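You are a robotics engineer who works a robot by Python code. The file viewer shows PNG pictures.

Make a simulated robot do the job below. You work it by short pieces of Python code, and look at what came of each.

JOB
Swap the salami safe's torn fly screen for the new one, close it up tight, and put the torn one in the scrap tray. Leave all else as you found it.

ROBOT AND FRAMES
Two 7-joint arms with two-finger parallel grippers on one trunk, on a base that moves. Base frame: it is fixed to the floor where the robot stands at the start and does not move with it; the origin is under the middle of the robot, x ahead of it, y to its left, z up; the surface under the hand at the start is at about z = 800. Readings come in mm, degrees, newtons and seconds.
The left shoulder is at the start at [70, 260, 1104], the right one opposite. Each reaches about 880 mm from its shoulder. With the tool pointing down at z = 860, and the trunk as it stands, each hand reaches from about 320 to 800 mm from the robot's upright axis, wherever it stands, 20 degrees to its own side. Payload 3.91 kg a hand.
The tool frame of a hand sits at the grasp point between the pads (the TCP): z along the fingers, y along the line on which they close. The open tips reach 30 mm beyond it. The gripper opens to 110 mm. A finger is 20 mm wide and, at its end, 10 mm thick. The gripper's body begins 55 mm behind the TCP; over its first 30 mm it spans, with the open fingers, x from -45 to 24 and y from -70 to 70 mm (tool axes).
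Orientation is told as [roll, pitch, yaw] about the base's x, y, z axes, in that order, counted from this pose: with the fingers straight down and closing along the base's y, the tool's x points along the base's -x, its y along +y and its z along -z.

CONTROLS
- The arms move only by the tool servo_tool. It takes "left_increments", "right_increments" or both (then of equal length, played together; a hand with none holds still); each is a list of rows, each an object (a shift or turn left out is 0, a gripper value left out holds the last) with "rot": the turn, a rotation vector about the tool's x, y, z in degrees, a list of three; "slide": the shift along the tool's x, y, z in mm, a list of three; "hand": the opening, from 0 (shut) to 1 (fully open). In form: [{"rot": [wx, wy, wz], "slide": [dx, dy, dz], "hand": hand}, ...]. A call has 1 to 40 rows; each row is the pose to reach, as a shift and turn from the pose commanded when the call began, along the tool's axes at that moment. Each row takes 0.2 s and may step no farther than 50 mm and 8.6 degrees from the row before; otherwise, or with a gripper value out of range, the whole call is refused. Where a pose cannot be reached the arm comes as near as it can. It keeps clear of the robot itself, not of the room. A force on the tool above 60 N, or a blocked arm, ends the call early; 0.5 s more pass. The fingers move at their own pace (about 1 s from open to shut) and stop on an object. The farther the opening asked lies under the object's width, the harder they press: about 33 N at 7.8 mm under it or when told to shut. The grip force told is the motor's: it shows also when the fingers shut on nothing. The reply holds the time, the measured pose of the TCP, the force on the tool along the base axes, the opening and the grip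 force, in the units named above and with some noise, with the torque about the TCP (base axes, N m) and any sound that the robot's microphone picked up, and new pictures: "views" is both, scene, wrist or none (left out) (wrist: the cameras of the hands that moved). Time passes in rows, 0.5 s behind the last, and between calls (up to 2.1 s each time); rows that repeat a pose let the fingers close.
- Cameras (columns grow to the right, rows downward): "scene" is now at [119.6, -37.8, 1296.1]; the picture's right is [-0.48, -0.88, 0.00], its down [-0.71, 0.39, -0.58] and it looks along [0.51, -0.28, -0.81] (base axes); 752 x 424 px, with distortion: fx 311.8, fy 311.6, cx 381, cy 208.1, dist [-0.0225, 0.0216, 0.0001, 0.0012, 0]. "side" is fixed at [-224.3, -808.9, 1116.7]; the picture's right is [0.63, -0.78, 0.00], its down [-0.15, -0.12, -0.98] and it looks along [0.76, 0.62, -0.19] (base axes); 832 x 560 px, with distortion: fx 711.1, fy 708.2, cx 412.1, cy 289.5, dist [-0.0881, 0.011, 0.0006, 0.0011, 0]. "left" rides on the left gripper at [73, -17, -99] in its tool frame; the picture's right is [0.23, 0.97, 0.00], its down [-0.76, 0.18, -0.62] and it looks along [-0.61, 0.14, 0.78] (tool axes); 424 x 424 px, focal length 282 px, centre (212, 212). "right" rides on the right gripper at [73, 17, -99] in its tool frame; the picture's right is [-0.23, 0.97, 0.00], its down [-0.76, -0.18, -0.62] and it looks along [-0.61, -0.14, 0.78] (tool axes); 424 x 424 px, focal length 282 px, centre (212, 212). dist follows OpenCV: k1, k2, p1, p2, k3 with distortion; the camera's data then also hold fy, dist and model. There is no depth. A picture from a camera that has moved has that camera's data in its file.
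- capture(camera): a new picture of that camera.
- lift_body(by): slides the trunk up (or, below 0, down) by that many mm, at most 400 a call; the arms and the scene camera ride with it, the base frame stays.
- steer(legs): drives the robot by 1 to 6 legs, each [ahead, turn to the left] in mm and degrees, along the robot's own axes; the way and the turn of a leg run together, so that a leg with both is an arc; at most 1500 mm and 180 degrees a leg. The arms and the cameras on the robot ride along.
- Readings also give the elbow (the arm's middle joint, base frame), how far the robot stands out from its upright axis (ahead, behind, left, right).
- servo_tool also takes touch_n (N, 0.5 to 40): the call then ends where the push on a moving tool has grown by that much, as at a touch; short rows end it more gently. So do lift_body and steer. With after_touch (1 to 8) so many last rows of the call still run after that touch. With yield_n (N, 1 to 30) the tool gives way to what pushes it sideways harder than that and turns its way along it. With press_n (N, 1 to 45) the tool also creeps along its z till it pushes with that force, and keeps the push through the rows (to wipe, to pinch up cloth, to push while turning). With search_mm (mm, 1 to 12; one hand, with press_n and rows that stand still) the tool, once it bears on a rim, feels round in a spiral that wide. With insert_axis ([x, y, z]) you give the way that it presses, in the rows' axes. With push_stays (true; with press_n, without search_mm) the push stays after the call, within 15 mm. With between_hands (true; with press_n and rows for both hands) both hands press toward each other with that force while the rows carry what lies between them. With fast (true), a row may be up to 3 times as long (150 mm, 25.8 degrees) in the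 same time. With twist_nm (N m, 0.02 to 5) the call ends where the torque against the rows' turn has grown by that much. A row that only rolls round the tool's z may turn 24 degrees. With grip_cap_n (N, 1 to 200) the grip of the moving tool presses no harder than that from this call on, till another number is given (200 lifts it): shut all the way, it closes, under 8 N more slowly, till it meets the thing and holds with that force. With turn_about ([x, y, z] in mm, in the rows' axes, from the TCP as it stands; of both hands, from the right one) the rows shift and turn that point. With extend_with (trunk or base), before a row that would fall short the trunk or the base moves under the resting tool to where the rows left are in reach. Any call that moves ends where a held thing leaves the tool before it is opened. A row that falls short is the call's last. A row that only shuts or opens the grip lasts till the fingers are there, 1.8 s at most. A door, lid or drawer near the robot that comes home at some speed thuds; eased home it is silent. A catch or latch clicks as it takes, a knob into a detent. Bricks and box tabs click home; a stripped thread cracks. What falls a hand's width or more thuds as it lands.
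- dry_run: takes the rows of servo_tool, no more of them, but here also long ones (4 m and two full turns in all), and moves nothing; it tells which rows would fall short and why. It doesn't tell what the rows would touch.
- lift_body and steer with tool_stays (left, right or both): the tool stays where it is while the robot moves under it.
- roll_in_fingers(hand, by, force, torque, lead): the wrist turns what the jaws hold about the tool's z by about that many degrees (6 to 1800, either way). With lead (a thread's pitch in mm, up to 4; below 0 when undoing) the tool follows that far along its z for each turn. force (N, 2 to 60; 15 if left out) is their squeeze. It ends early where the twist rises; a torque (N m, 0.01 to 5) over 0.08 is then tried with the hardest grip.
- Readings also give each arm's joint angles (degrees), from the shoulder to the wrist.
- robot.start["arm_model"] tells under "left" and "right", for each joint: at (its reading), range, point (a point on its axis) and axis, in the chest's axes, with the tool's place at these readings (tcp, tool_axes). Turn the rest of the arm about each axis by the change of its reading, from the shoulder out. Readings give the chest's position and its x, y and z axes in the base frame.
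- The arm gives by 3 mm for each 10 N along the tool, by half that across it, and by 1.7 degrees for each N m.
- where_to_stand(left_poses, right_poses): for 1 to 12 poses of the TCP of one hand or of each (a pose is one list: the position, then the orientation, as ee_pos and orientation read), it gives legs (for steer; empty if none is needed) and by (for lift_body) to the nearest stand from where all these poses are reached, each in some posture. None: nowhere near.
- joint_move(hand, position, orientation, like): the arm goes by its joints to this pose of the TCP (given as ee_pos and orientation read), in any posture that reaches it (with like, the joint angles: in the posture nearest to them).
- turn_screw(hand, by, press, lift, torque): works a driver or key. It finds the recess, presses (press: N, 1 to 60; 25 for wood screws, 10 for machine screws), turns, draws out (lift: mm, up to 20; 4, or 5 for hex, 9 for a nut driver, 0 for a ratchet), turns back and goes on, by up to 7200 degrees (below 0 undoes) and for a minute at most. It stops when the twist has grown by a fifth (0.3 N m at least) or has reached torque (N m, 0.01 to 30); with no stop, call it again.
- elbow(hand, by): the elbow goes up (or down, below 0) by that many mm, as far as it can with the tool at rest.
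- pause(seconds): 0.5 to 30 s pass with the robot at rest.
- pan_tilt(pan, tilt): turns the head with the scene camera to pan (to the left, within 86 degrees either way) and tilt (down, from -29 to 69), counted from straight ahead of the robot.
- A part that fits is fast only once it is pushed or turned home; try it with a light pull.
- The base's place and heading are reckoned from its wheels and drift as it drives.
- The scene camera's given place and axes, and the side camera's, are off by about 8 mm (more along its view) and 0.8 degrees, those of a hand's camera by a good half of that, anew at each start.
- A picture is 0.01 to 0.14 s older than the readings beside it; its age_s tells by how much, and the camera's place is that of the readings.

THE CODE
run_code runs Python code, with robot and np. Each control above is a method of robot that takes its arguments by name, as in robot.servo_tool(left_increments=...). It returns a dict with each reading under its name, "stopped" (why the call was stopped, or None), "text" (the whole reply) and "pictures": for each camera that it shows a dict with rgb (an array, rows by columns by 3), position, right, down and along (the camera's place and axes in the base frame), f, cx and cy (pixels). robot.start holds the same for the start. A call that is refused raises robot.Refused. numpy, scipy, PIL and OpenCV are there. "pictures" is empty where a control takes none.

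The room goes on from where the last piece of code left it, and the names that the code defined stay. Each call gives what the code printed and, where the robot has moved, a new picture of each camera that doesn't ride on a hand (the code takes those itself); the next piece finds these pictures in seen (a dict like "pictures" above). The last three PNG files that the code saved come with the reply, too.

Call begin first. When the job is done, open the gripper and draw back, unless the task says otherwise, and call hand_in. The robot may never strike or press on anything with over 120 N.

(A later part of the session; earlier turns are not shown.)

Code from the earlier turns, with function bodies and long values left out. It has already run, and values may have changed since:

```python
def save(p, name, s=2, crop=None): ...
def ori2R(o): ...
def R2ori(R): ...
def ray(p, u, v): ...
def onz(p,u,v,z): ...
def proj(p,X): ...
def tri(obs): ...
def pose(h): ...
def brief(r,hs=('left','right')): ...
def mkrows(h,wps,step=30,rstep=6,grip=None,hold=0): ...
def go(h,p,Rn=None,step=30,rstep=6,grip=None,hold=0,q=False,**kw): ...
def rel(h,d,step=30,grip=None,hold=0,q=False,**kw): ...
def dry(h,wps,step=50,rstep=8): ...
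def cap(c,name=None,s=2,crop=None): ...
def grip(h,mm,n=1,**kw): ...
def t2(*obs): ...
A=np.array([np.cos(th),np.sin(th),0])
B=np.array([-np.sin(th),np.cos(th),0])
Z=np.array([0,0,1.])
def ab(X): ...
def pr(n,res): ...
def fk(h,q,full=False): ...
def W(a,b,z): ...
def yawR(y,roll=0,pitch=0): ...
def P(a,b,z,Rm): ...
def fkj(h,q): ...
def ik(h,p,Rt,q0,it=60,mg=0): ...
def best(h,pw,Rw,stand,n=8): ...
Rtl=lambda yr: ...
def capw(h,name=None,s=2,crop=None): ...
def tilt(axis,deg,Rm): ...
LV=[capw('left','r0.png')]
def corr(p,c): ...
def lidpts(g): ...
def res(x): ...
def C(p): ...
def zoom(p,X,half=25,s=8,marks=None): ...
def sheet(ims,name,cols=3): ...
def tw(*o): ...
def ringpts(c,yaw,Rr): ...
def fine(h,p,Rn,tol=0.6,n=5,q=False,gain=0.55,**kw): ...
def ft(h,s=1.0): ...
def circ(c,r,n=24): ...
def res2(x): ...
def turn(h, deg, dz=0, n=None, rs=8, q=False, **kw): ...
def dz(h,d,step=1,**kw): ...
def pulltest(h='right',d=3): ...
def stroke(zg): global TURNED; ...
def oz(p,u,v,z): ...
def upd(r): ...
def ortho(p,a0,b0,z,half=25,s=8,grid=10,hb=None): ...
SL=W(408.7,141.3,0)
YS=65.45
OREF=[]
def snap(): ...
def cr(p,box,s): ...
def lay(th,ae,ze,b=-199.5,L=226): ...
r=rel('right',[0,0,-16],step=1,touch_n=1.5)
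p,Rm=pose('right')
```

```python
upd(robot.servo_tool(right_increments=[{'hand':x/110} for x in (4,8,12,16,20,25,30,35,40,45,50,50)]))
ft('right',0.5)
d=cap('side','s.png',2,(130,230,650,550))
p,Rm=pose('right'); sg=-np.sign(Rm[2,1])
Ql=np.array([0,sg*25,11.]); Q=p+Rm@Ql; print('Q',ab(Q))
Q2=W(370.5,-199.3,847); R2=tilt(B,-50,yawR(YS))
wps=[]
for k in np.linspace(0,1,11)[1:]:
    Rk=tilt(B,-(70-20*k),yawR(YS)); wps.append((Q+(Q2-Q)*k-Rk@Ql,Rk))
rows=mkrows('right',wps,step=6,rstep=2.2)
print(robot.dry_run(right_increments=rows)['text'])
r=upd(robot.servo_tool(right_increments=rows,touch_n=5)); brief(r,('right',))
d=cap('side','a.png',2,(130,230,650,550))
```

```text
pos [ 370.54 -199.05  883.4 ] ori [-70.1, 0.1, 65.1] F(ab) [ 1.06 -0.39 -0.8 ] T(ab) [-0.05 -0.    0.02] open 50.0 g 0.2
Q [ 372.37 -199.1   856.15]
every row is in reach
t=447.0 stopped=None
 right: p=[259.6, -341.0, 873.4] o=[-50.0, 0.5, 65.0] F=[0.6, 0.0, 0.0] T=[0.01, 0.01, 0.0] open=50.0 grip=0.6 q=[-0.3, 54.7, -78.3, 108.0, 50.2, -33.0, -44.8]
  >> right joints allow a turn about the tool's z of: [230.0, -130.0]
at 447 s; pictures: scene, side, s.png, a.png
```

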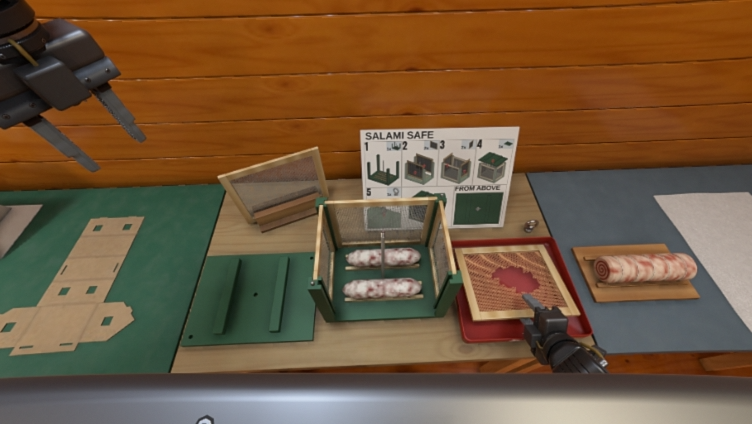

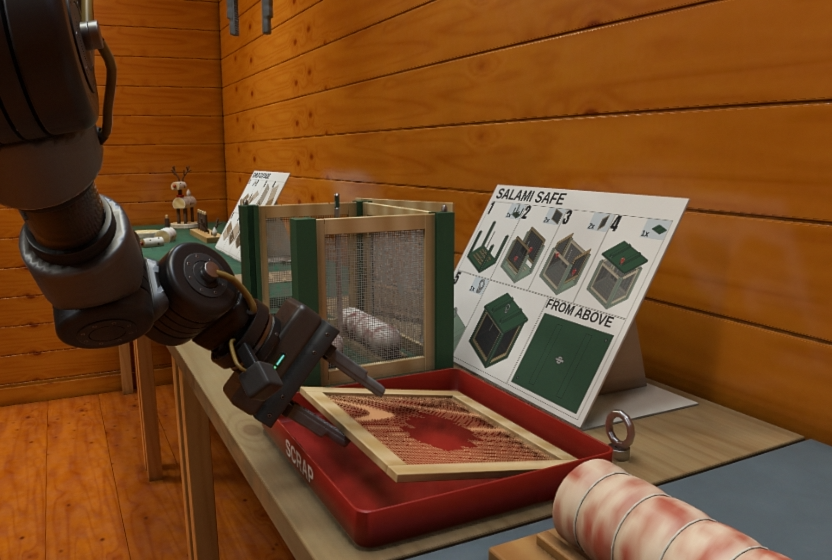

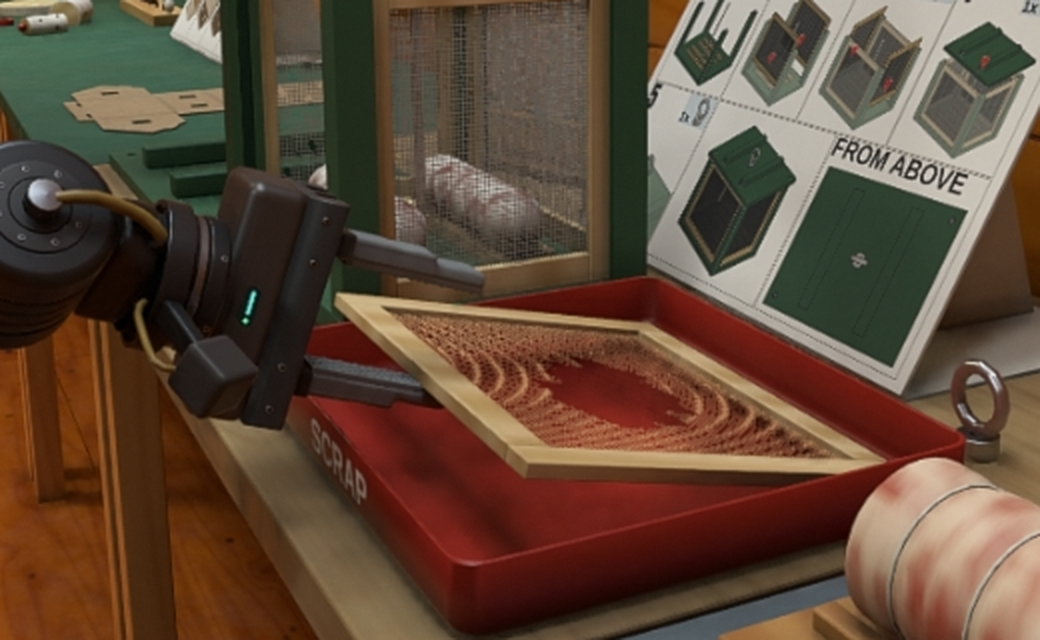

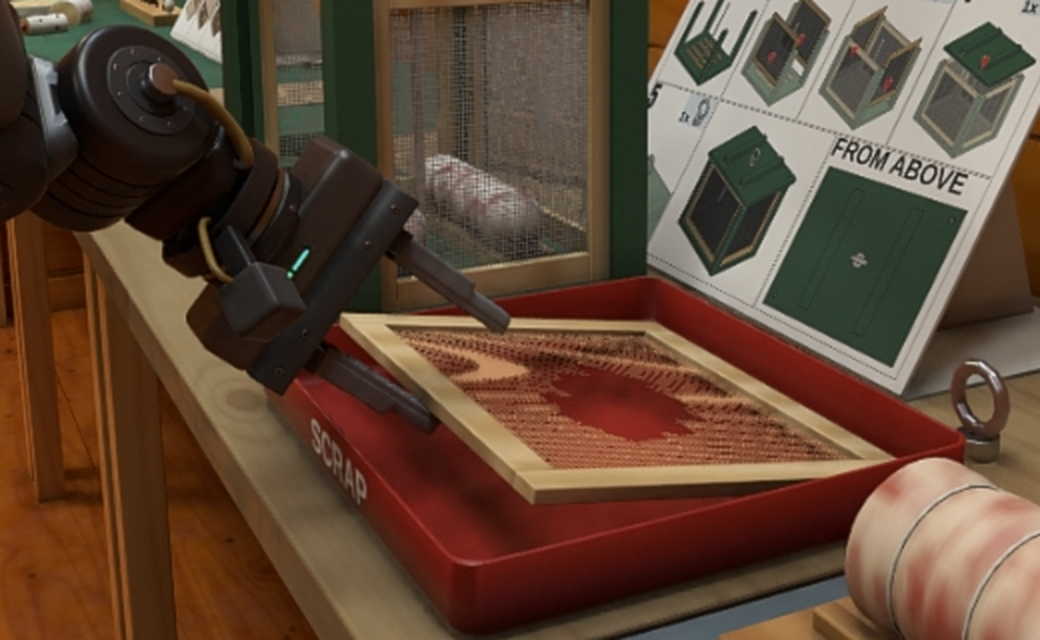

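```python
r=rel('right',[0,0,-8],step=2,touch_n=2.5)
r=upd(robot.servo_tool(right_increments=[{'slide':[0,0,-3*i]} for i in range(1,13)])); brief(r,('right',))
d=cap('side','a.png',2,(130,230,650,550))
```

```text
t=448.1 stopped=None
 right: p=[259.5, -338.4, 866.4] o=[-50.1, 0.6, 65.0] F=[-0.1, -0.4, -0.3] T=[0.01, -0.04, 0.02] open=50.0 grip=0.2 q=[-0.4, 53.8, -78.3, 106.3, 49.8, -32.1, -44.2]
  >> right joints allow a turn about the tool's z of: [230.0, -130.0]
t=450.8 stopped=None
 right: p=[234.2, -328.5, 888.4] o=[-49.9, 0.5, 65.2] F=[-0.3, -0.3, 0.1] T=[0.02, -0.01, 0.01] open=49.7 grip=0.1 q=[-4.3, 56.1, -78.6, 112.4, 55.4, -32.0, -49.4]
  >> right joints allow a turn about the tool's z of: [230.0, -120.0]
at 451 s; pictures: scene, side, a.png
```

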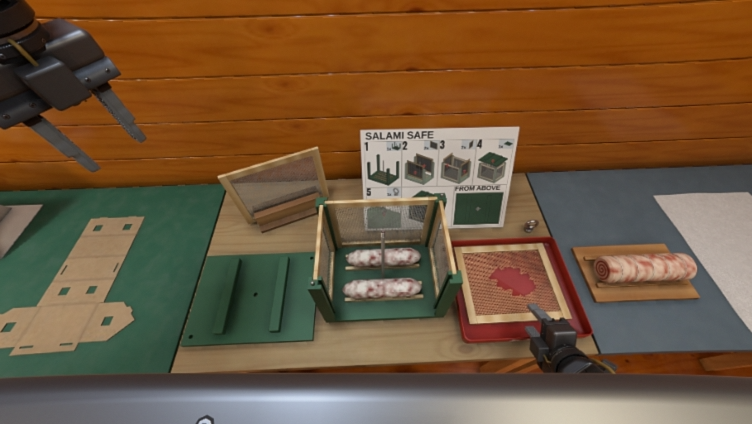

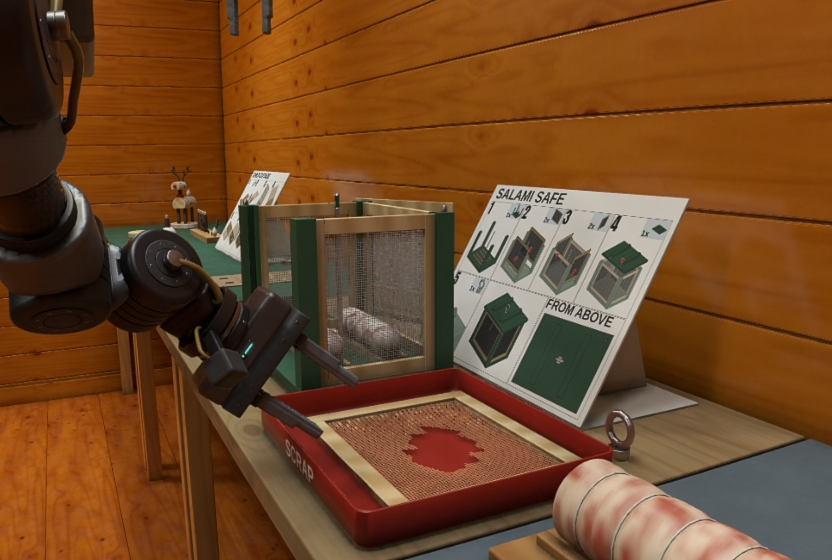

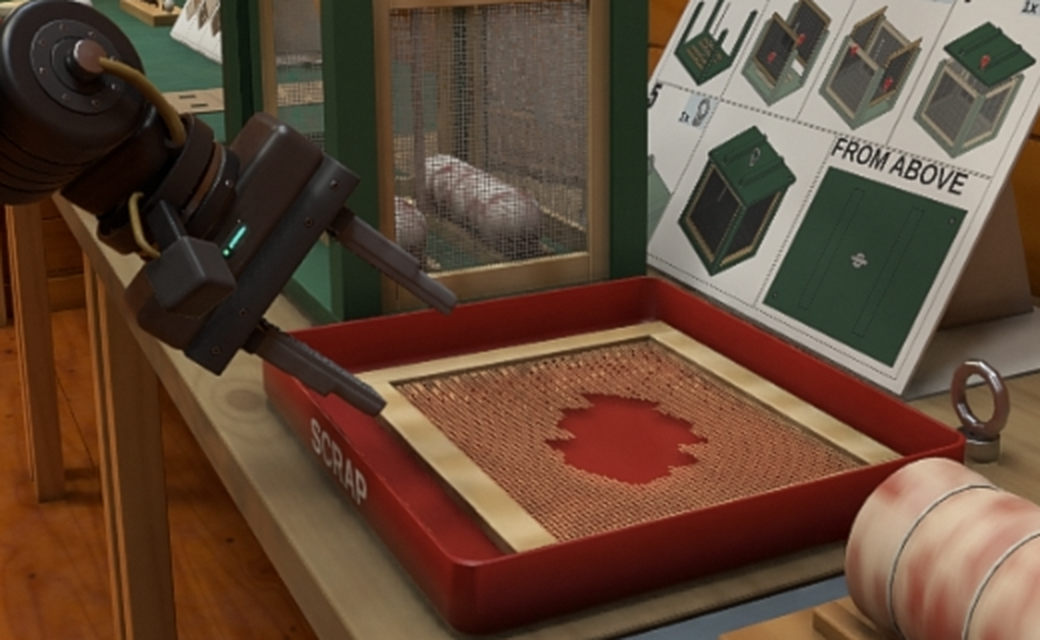

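```python
go('right',*lay(55,572,860),step=15,rstep=3,q=True)
go('right',*lay(30,555,875),step=15,rstep=3,q=True)
r=go('right',W(450,-199.5,1200),yawR(YS),step=20,rstep=4); print(r['right_elbow'])
r=upd(robot.lift_body(by=-115,tool_stays='right')); brief(r)
go('left',W(640,470,1230),yawR(-93),q=True,grip=1.0)
go('left',W(690,540,1230),yawR(-93)); ft('left',0.5); m1=capw('left','r0.png')
go('left',W(640,450,1230),yawR(-10)); ft('left',0.5); m2=capw('left','r1.png')
```

```text
t=457.9 stopped=None
 right: p=[324.2, -371.6, 1200.4] o=[-0.3, -0.4, 65.4] F=[-0.6, 0.1, 0.1] T=[0.01, 0.0, -0.02] open=49.7 grip=0.1 q=[118.6, 53.8, -120.2, 130.5, -74.0, 8.2, 71.0]
  >> right joints allow a turn about the tool's z of: [100.0, -240.0]
[130.2, -500.8, 1525.8]
t=460.1 stopped=None
 left: p=[631.1, 237.1, 1248.5] o=[0.0, -0.1, -150.1] F=[-0.5, -0.2, -0.7] T=[0.0, 0.03, -0.01] open=50.5 grip=0.0 q=[147.0, 46.5, -125.4, 126.3, -75.9, 34.8, 39.2]
 right: p=[324.7, -371.9, 1200.3] o=[-0.3, -0.4, 65.4] F=[-0.1, -0.7, -0.2] T=[0.0, 0.0, -0.01] open=49.7 grip=0.2 q=[134.2, 52.6, -115.9, 128.2, -82.0, 26.4, 69.1]
t=463.8 stopped=None
 left: p=[856.5, 199.0, 1231.1] o=[0.0, -0.1, -92.9] F=[0.0, 0.5, 0.4] T=[0.03, -0.02, 0.03] open=110.1 grip=0.0 q=[126.6, 24.7, -142.4, 61.6, -76.2, 45.1, 51.0]
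  >> left joints allow a turn about the tool's z of: [220.0, -120.0]
  pos [ 691.93  542.33 1230.8 ] ori [0.0, -0.1, -92.8] F(ab) [ 0.09  0.04 -0.3 ] T(ab) [ 0.04 -0.01  0.  ] open 110.1 g 0.2
t=467.6 stopped=None
 left: p=[767.9, 138.3, 1230.5] o=[0.1, -0.3, -10.3] F=[0.2, -0.2, -0.3] T=[-0.02, 0.02, -0.03] open=110.1 grip=0.0 q=[129.9, 28.0, -128.2, 86.4, -75.7, 35.0, 157.7]
  >> left joints allow a turn about the tool's z of: [330.0, -10.0]
  pos [ 637.55  449.78 1230.7 ] ori [0.0, -0.3, -10.4] F(ab) [-0.34 -0.93 -0.5 ] T(ab) [-0.03  0.03  0.02] open 110.1 g 0.0
at 468 s; pictures: scene, side, r0.png, r1.png
```

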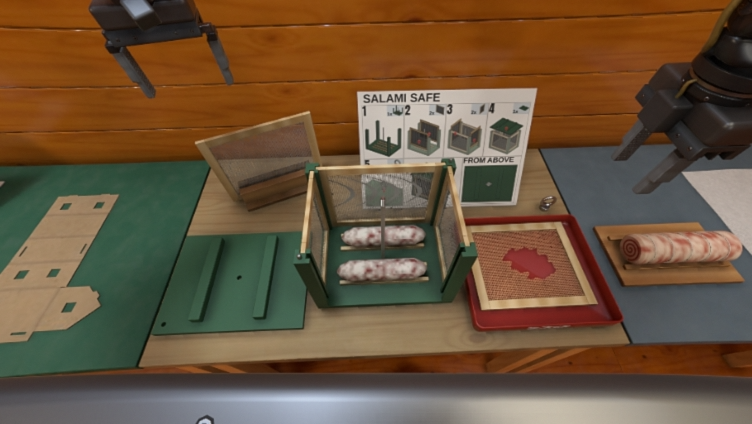

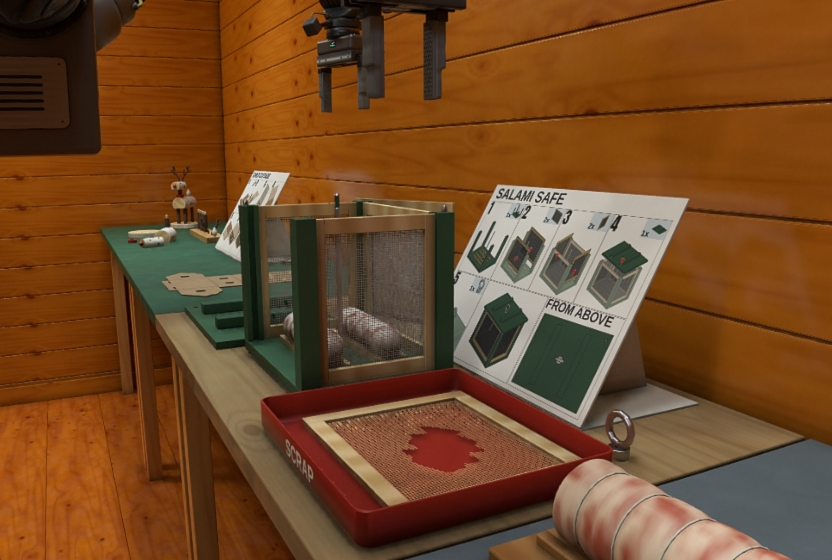

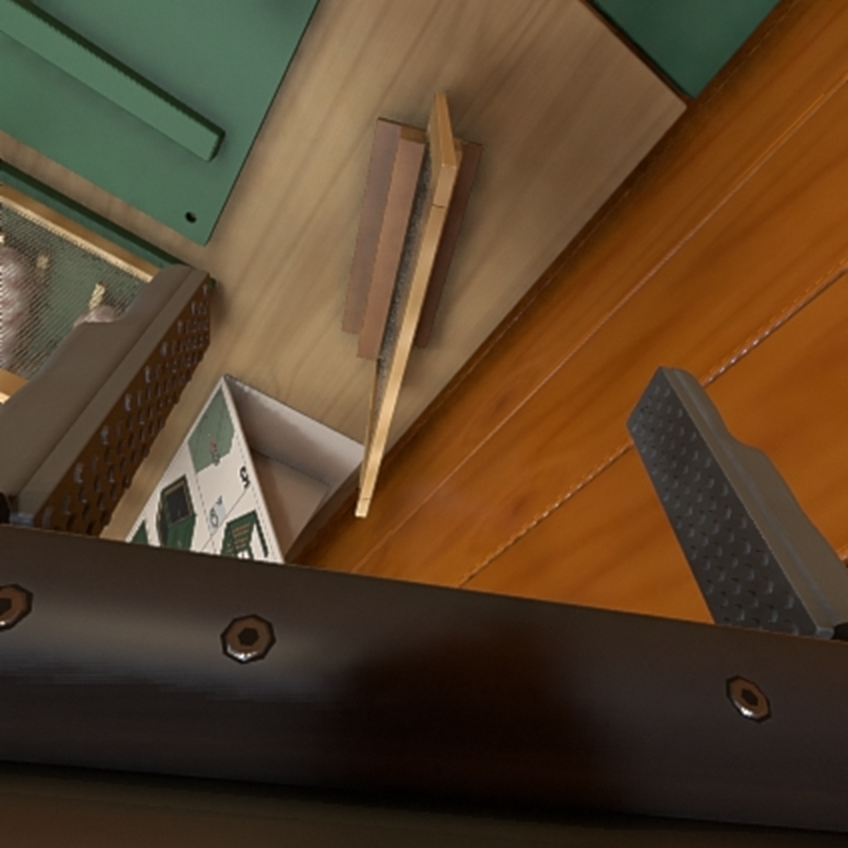

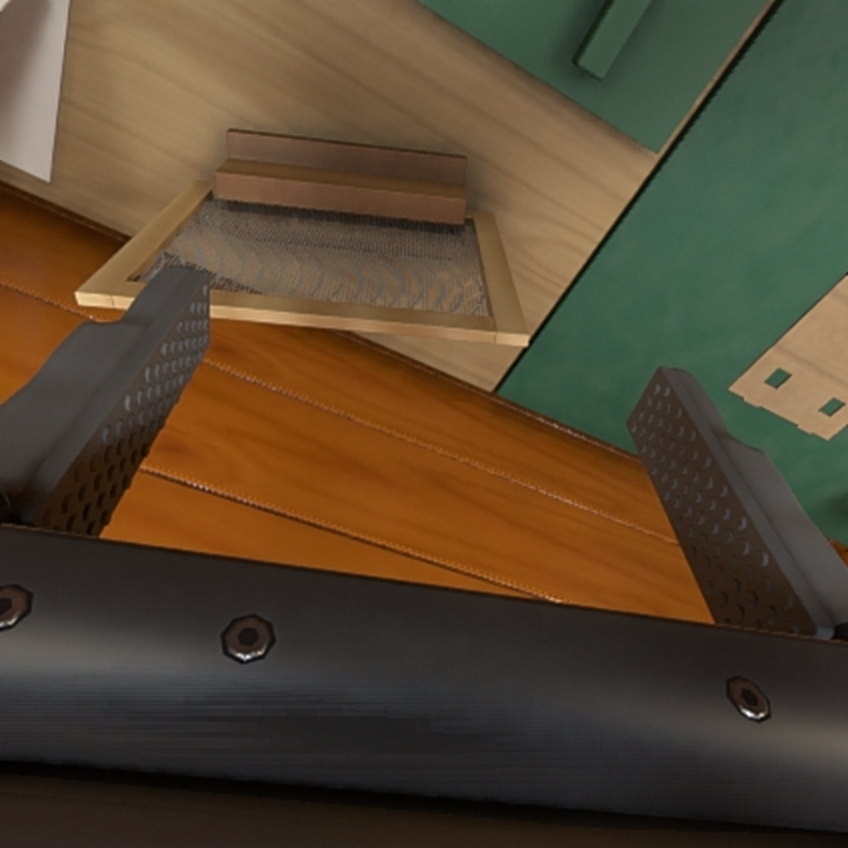

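```python
TL,e1=tw((m1,449,166),(m2,528,340),(LV[0],545,444)); TR,e2=tw((m1,360,516),(m2,76.5,298),(LV[0],272,474))
print(TL,e1,TR,e2,np.linalg.norm(TL-TR))
BLc,e3=tw((m1,435,94),(m2,495,214),(LV[0],513,326)); print('bottom L front',BLc,e3)
print('holder top L front',tw((m1,401,137),(m2,465,200),(LV[0],493,333)))
mid=(TL+TR)/2; dv=TL-TR; print(mid,np.degrees(np.arctan2(-dv[0],dv[1])))
sheet([ortho(m,TL[0],TL[1],TL[2]) for m in (m1,m2,LV[0])]+[ortho(m,TR[0],TR[1],TR[2]) for m in (m1,m2,LV[0])],'z.png')
```

```text
[ 697.2   547.19 1025.76] [0.2, 0.4, 0.3] [ 792.26  306.15 1026.28] [0.3, 0.9, 0.7] 259.1142799249781
bottom L front [694.33 544.75 812.51] [0.4, 2.5, 2.2]
holder top L front (array([686.67, 510.55, 852.97]), [1.1, 1.4, 0.8])
[ 744.73  426.67 1026.02] 21.523581080859003
at 468 s; pictures: z.png
```

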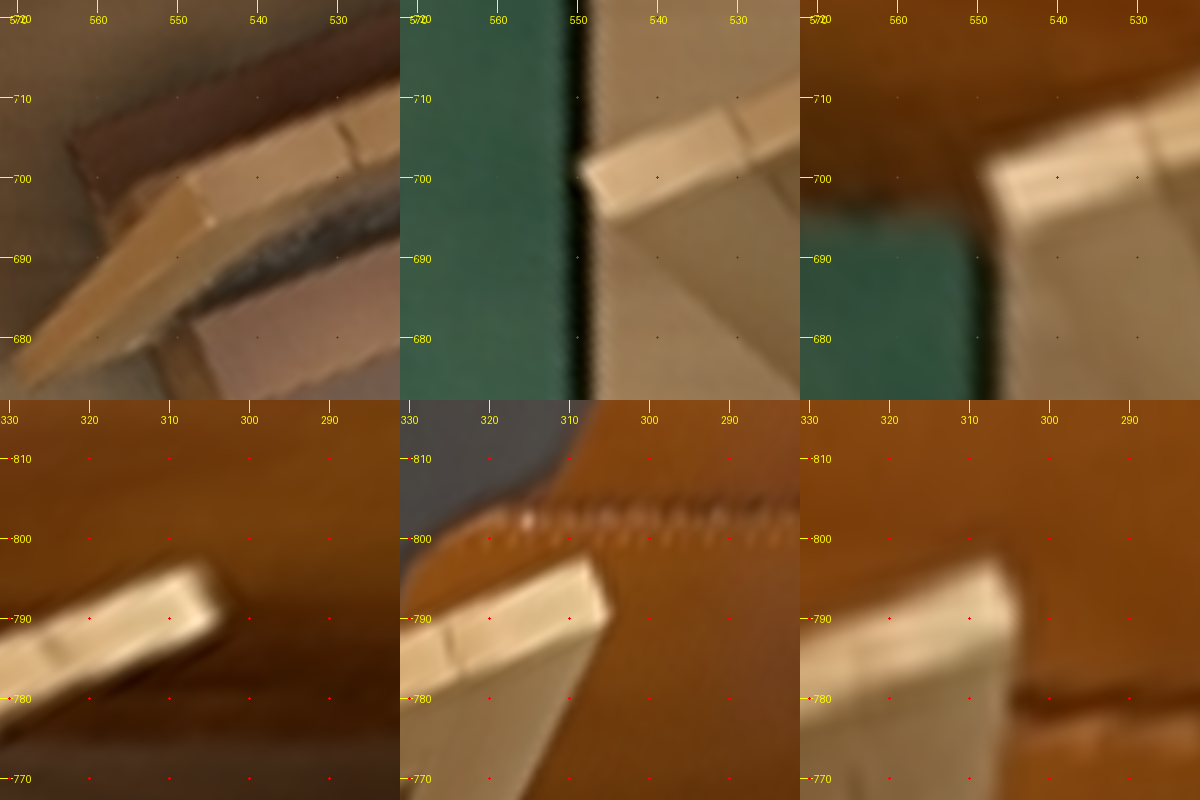

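```python
NS=W(745,426.8,0); YN=-93.4
dry('left',[(NS+Z*1130,yawR(YN)),(NS+Z*1036,yawR(YN))])
go('left',W(700,440,1180),yawR(YN),q=True,grip=36/110)
go('left',NS+Z*1090,yawR(YN),step=20,q=True)
fine('left',NS+Z*1075,yawR(YN))
m3=capw('left','r0.png')
go('left',NS+Z*1036,yawR(YN),step=6,touch_n=4,q=True)
fine('left',NS+Z*1036,yawR(YN))
m4=capw('left','r1.png')
```

```text
every row is in reach
t=475.7 stopped=None
 left: p=[854.6, 71.8, 1075.4] o=[0.0, 0.4, -93.4] F=[0.7, -0.3, -0.5] T=[0.0, 0.04, 0.01] open=35.7 grip=0.1 q=[105.8, 13.5, -133.7, 51.7, -66.9, 36.1, 63.3]
  >> left joints allow a turn about the tool's z of: [240.0, -120.0]
  ab [ 744.19  426.24 1075.4 ]
t=477.7 stopped=None
 left: p=[855.6, 72.1, 1035.9] o=[0.1, -0.1, -93.4] F=[0.0, 0.0, 0.1] T=[0.0, -0.03, -0.01] open=35.7 grip=0.0 q=[101.1, 14.3, -130.3, 50.3, -66.3, 31.6, 62.5]
  >> left joints allow a turn about the tool's z of: [250.0, -120.0]
  ab [ 744.97  426.94 1035.9 ]
at 478 s; pictures: scene, side, r0.png, r1.png
```

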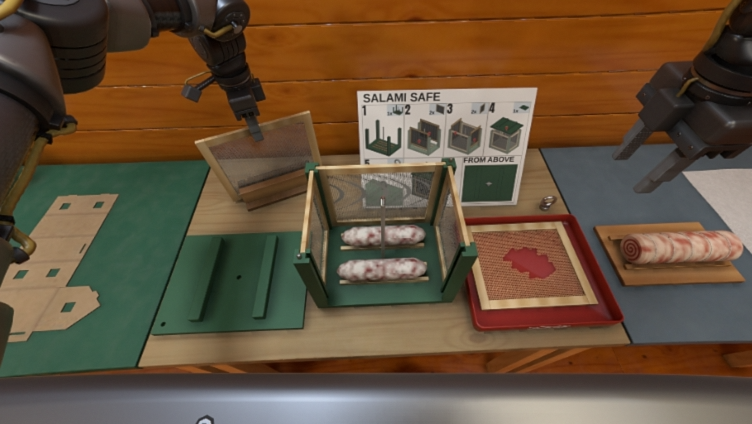

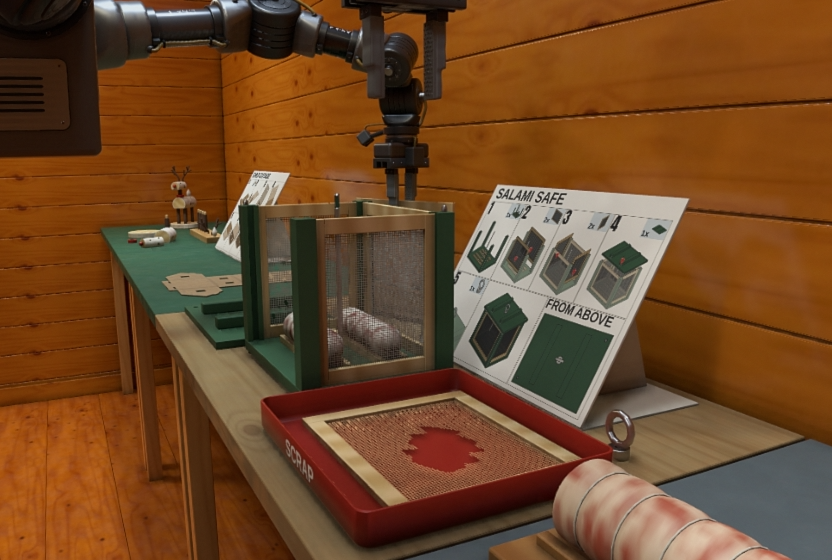

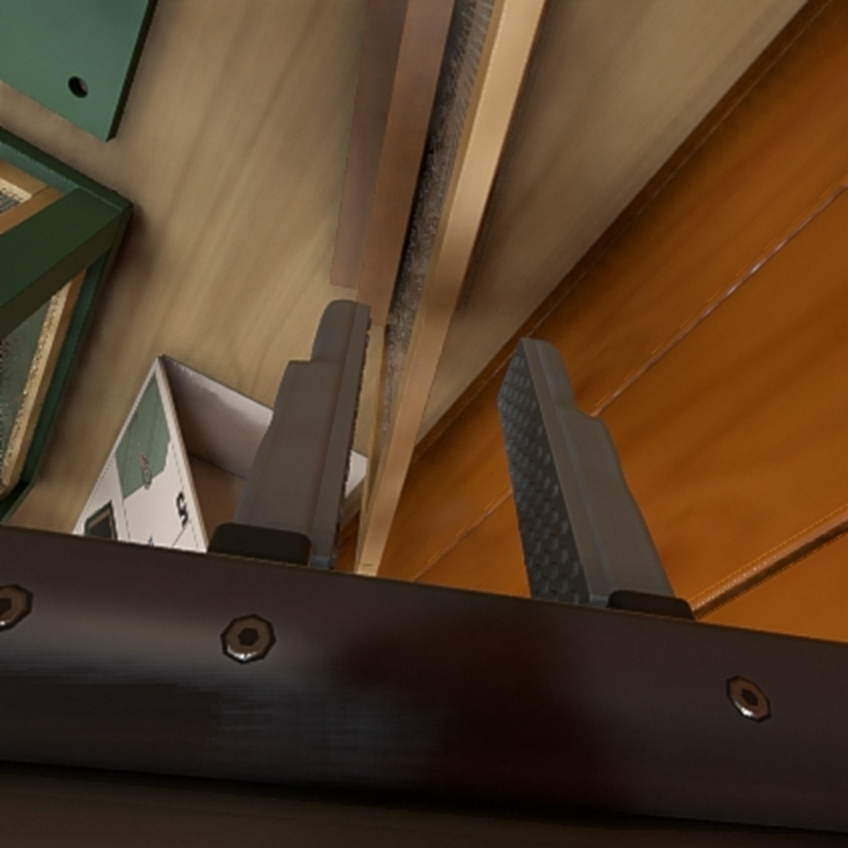

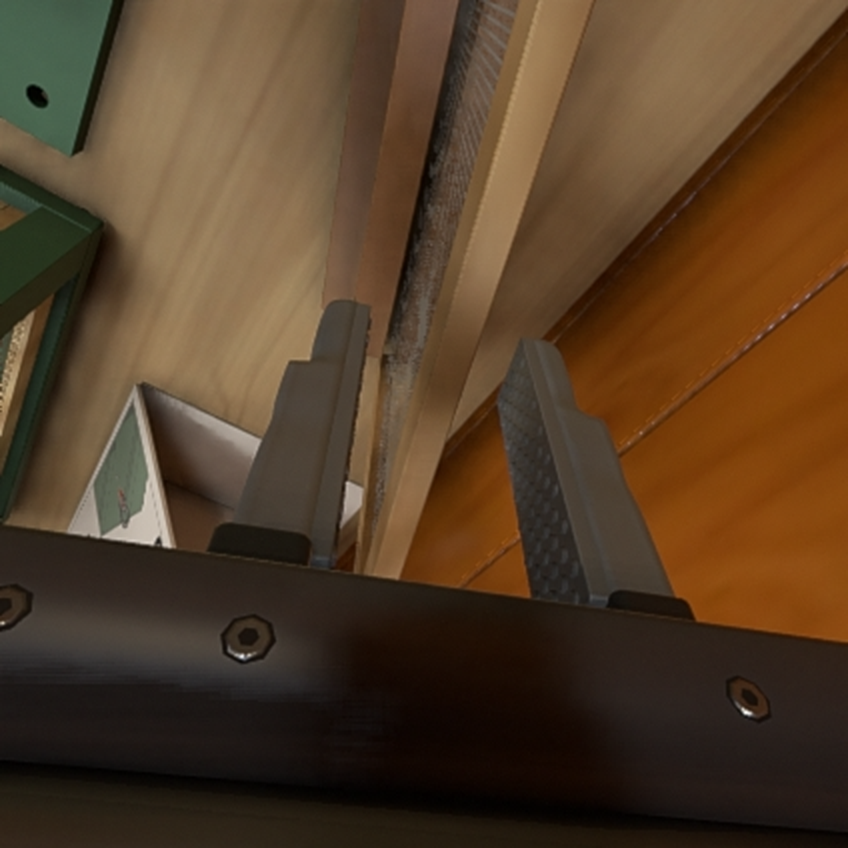

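```python
upd(robot.servo_tool(left_increments=[{'hand':14/110}])); upd(robot.servo_tool(left_increments=[{'hand':0}])); ft('left')
NGRIP=pose('left'); m5=capw('left')
r=go('left',NS+Z*1100,yawR(YN),step=5,touch_n=6,q=True); ft('left',0.5)
YI=YS-180
dry('left',[(W(700,440,1150),yawR(YN)),(W(500,440,1310),yawR(YI)),(SL+Z*1310,yawR(YI)),(SL+Z*1047,yawR(YI))])
m6=capw('left','r1.png')
```

```text
pos [ 745.27  426.75 1036.3 ] ori [0.1, -0.1, -93.4] F(ab) [-1.51  0.4  -0.2 ] T(ab) [-0.03 -0.01  0.  ] open 7.2 g 32.9
  pos [ 745.84  427.67 1098.7 ] ori [0.4, -0.2, -93.4] F(ab) [ 0.45  0.21 -0.8 ] T(ab) [-0.   -0.01  0.02] open 7.2 g 33.6
every row is in reach
at 483 s; pictures: scene, side, r1.png
```

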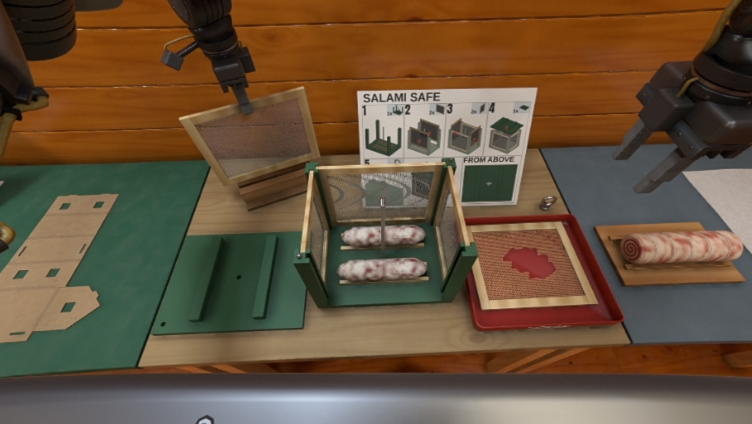

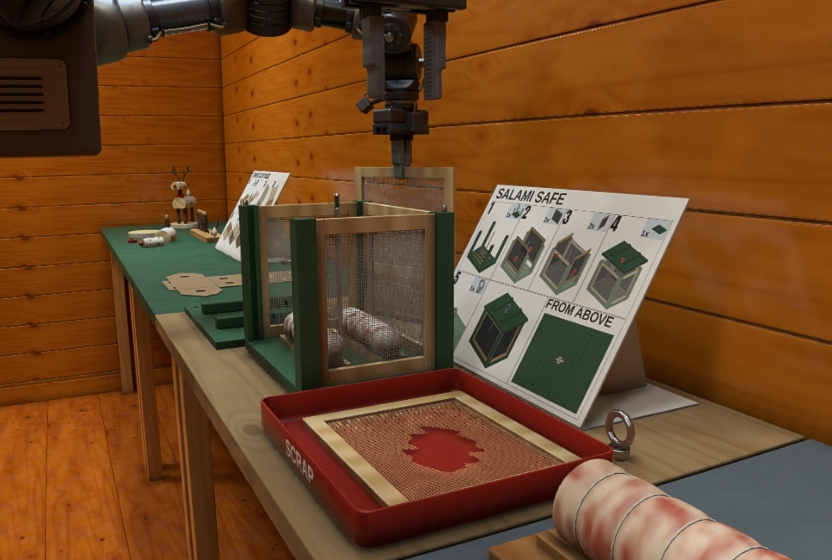

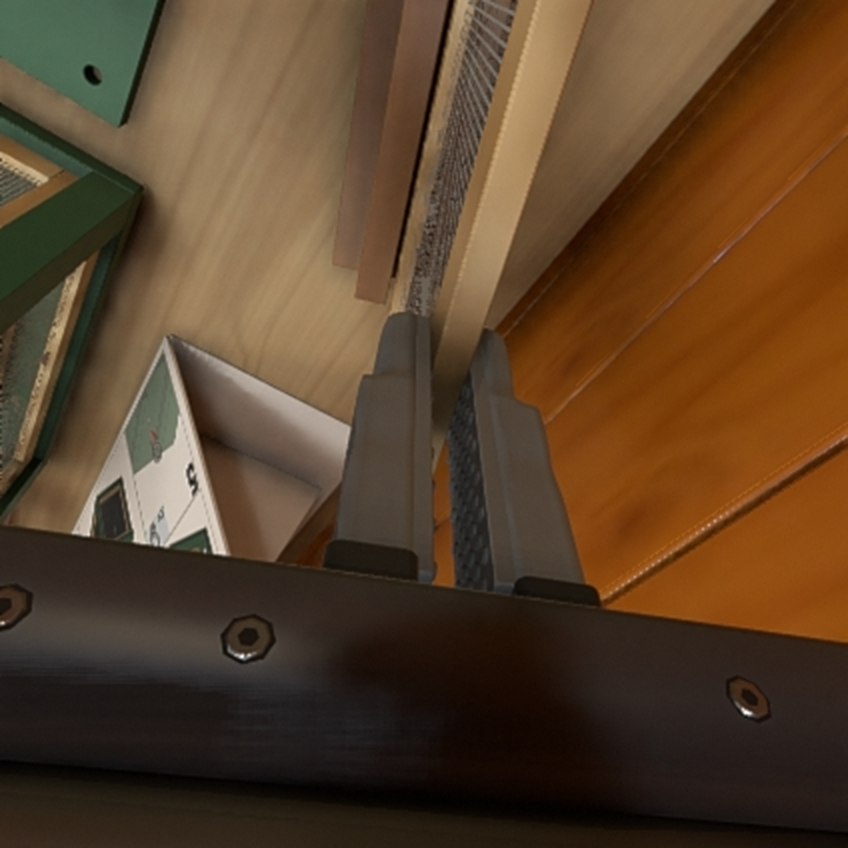

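```python
go('left',W(715,445,1160),yawR(YN),step=15,q=True)
go('left',W(560,470,1310),yawR(YI),step=20,rstep=3,q=True)
go('left',W(420,330,1315),yawR(YI),step=20,q=True)
go('left',SL+Z*1310,yawR(YI),step=20,q=True)
fine('left',SL+Z*1282,yawR(YI))
dry('right',[(W(420,-110,1130),yawR(YS))])
go('right',W(420,-110,1135),yawR(YS),step=15,grip=1.0); ft('right',0.5)
v1=capw('right','r0.png'); v2=capw('left','r1.png')
```

```text
t=496.8 stopped=None
 left: p=[429.4, -43.8, 1280.6] o=[-0.1, 0.0, -114.5] F=[0.8, 0.6, -1.3] T=[-0.02, 0.02, 0.0] open=7.2 grip=33.1 q=[143.1, 1.6, -102.0, 113.5, -55.1, 43.8, 122.7]
  >> left joints allow a turn about the tool's z of: [310.0, -50.0]
  ab [ 407.68  141.78 1280.6 ]
every row is in reach
t=499.5 stopped=None
 right: p=[333.7, -275.9, 1135.4] o=[-0.2, 0.0, 65.5] F=[-0.8, -0.3, -0.6] T=[0.04, -0.01, 0.01] open=109.7 grip=0.0 q=[127.4, 39.5, -118.0, 141.0, -66.5, 15.5, 95.2]
  >> right joints allow a turn about the tool's z of: [70.0, -260.0]
  pos [ 419.34 -109.21 1135.2 ] ori [-0.2, 0.0, 65.5] F(ab) [-0.82 -0.6  -0.8 ] T(ab) [0.01 0.   0.02] open 109.7 g 0.1
at 500 s; pictures: scene, side, r0.png, r1.png
```

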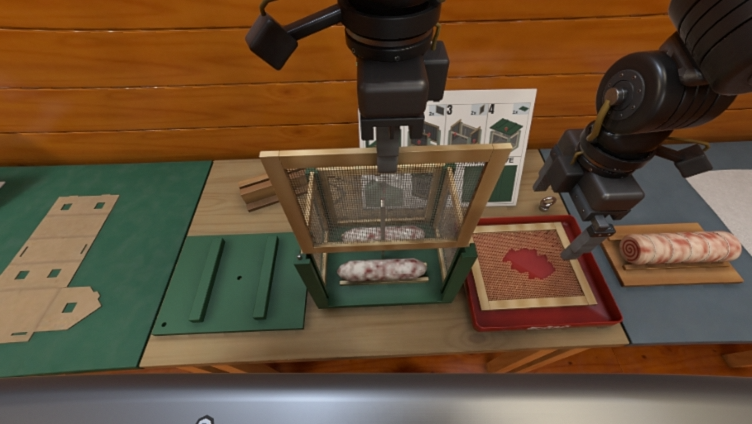

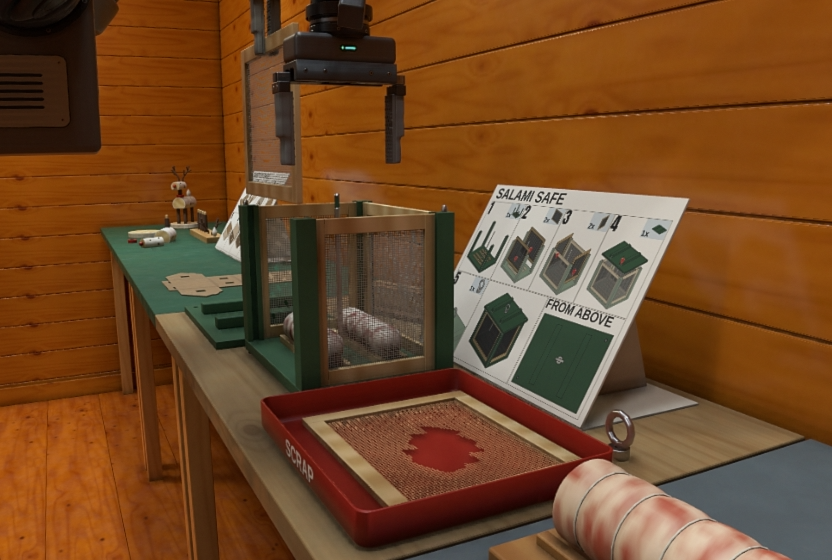

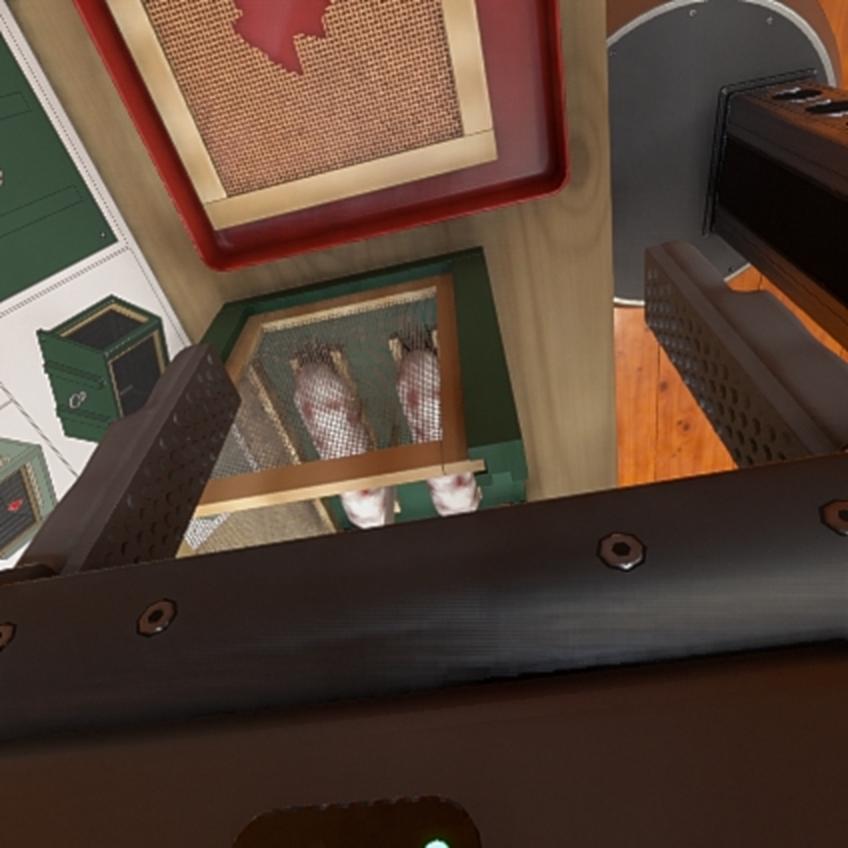

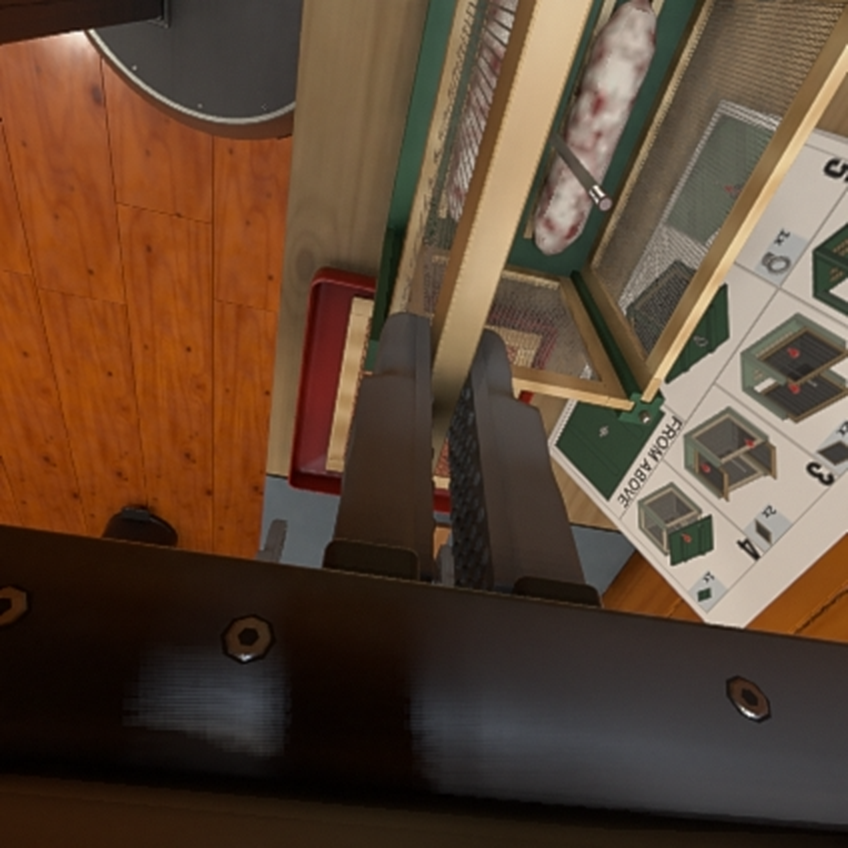

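```python
Rv=tilt(A,28,yawR(YS)); print(ab(Rv[:,2]))
dry('right',[(W(425,-60,1095),Rv)])
go('right',W(425,-62,1098),Rv,step=10,rstep=4)
fine('left',SL+Z*1270,yawR(YI)); ft('left',0.5)
def look():
    v=capw('right'); s=cap('scene'); d=cap('side'); return v,s,d
v,s_,d_=look(); save(v,'r0.png')
sheet([cr(OREF[2][1],(290,235,330,270),10),cr(s_,(290,235,330,270),10),cr(OREF[2][1],(445,230,485,265),10),cr(s_,(445,230,485,265),10),
       cr(OREF[2][2],(235,185,275,220),10),cr(d_,(235,185,275,220),10),cr(OREF[2][2],(280,195,320,230),10),cr(d_,(280,195,320,230),10)],'a.png',4)
```

```text
[ 0.    0.47 -0.88]
every row is in reach
t=501.9 stopped=None
 right: p=[359.2, -236.0, 1100.3] o=[0.3, -27.9, 65.4] F=[0.2, -0.6, 0.4] T=[-0.03, 0.01, -0.01] open=109.7 grip=0.1 q=[112.7, 54.6, -114.7, 137.5, -48.8, 9.7, 81.5]
  >> right joints allow a turn about the tool's z of: [90.0, -250.0]
t=504.4 stopped=None
 left: p=[430.4, -44.6, 1270.3] o=[-0.2, 0.1, -114.4] F=[0.4, 0.5, -0.4] T=[0.0, 0.0, -0.02] open=7.2 grip=32.3 q=[141.5, 1.3, -102.3, 114.5, -54.9, 41.8, 123.5]
  >> left joints allow a turn about the tool's z of: [300.0, -50.0]
  ab [ 408.92  141.47 1270.3 ]
  pos [ 409.15  141.69 1270.3 ] ori [-0.2, 0.0, -114.4] F(ab) [-0.48  0.55  0.2 ] T(ab) [-0.02 -0.03  0.02] open 7.2 g 33.2
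at 505 s; pictures: scene, side, r0.png, a.png
```

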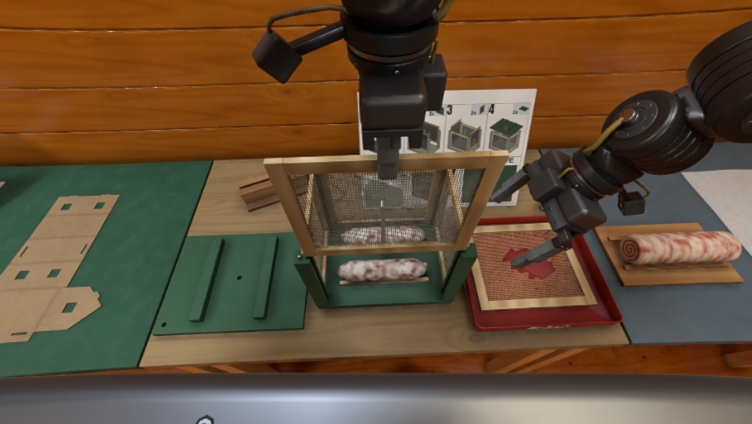

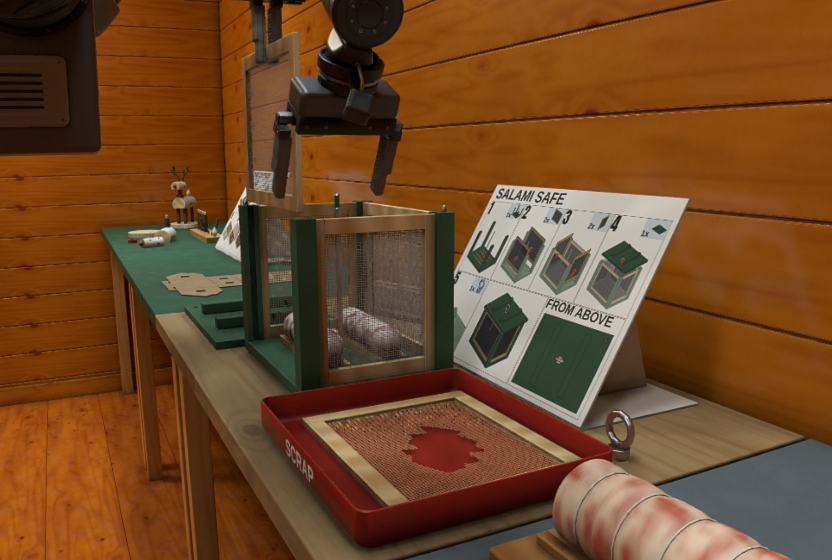

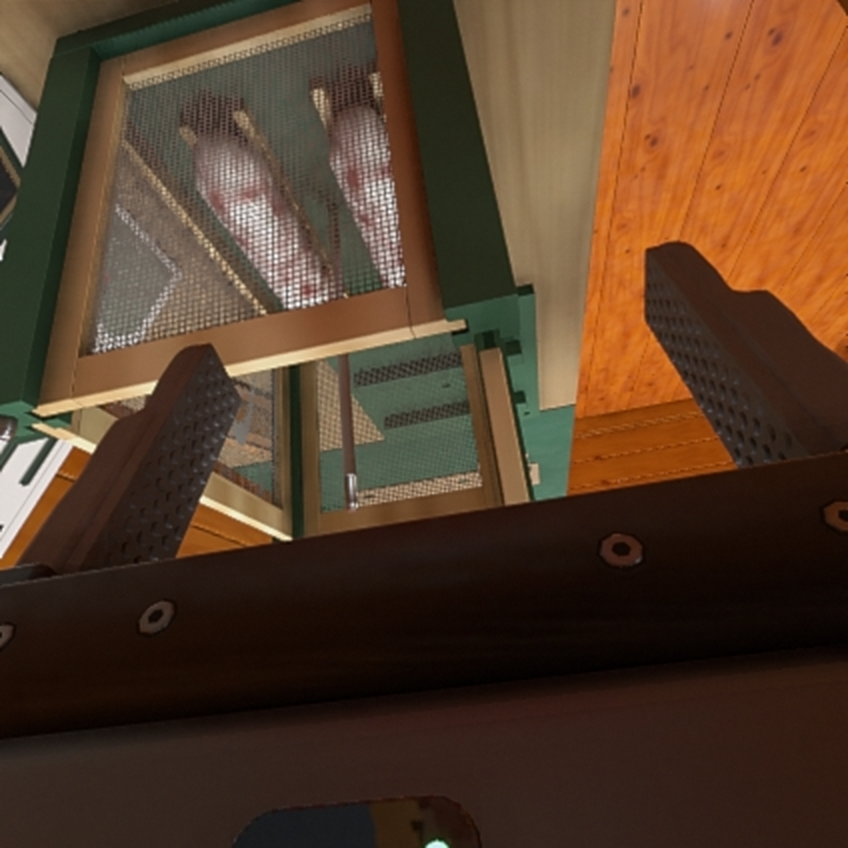

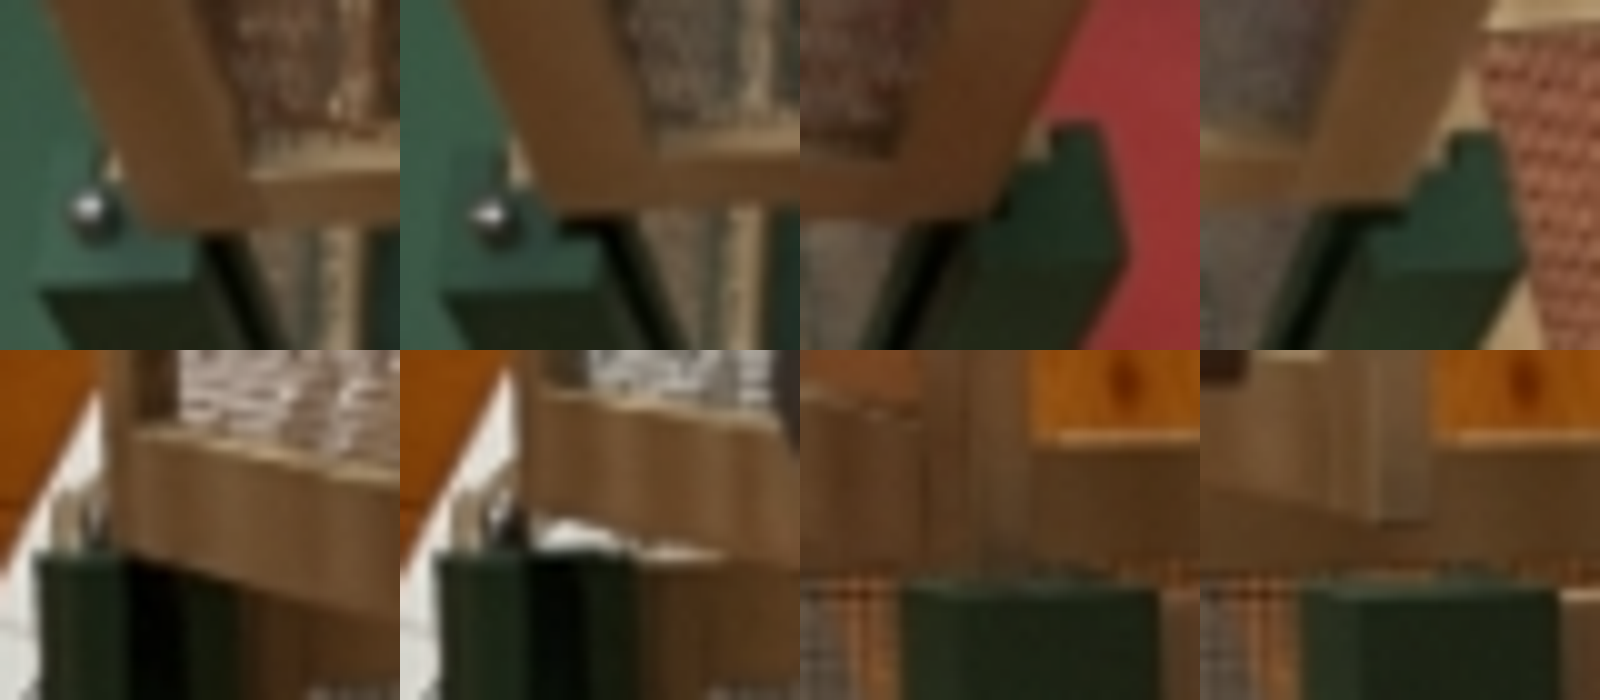

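```python
v0=v
r=dz('left',-18,step=0.75,touch_n=2.5); brief(r,('left',)); ft('left',0.7)
v,s_,d_=look()
sheet([cr(v0,(210,140,280,210),7),cr(v,(210,140,280,210),7)],'r0.png',2)
sheet([cr(OREF[1][1],(290,235,330,270),10),cr(s_,(290,235,330,270),10),cr(OREF[1][1],(445,230,485,265),10),cr(s_,(445,230,485,265),10),
       cr(OREF[1][2],(235,185,275,220),10),cr(d_,(235,185,275,220),10),cr(OREF[1][2],(280,195,320,230),10),cr(d_,(280,195,320,230),10)],'a.png',4)
```

```text
t=510.6 stopped=None
 left: p=[432.3, -43.5, 1252.1] o=[-0.2, -0.1, -114.6] F=[-0.3, -1.0, 0.2] T=[-0.18, 0.13, 0.01] open=7.2 grip=32.6 q=[139.3, 1.0, -102.7, 116.2, -54.5, 38.6, 124.6]
  >> left joints allow a turn about the tool's z of: [300.0, -50.0]
  pos [ 410.31  143.23 1252.  ] ori [-0.2, -0.1, -114.6] F(ab) [-0.56 -0.7  -0.3 ] T(ab) [-0.16  0.05 -0.02] open 7.2 g 32.7
at 511 s; pictures: scene, side, r0.png, a.png
```

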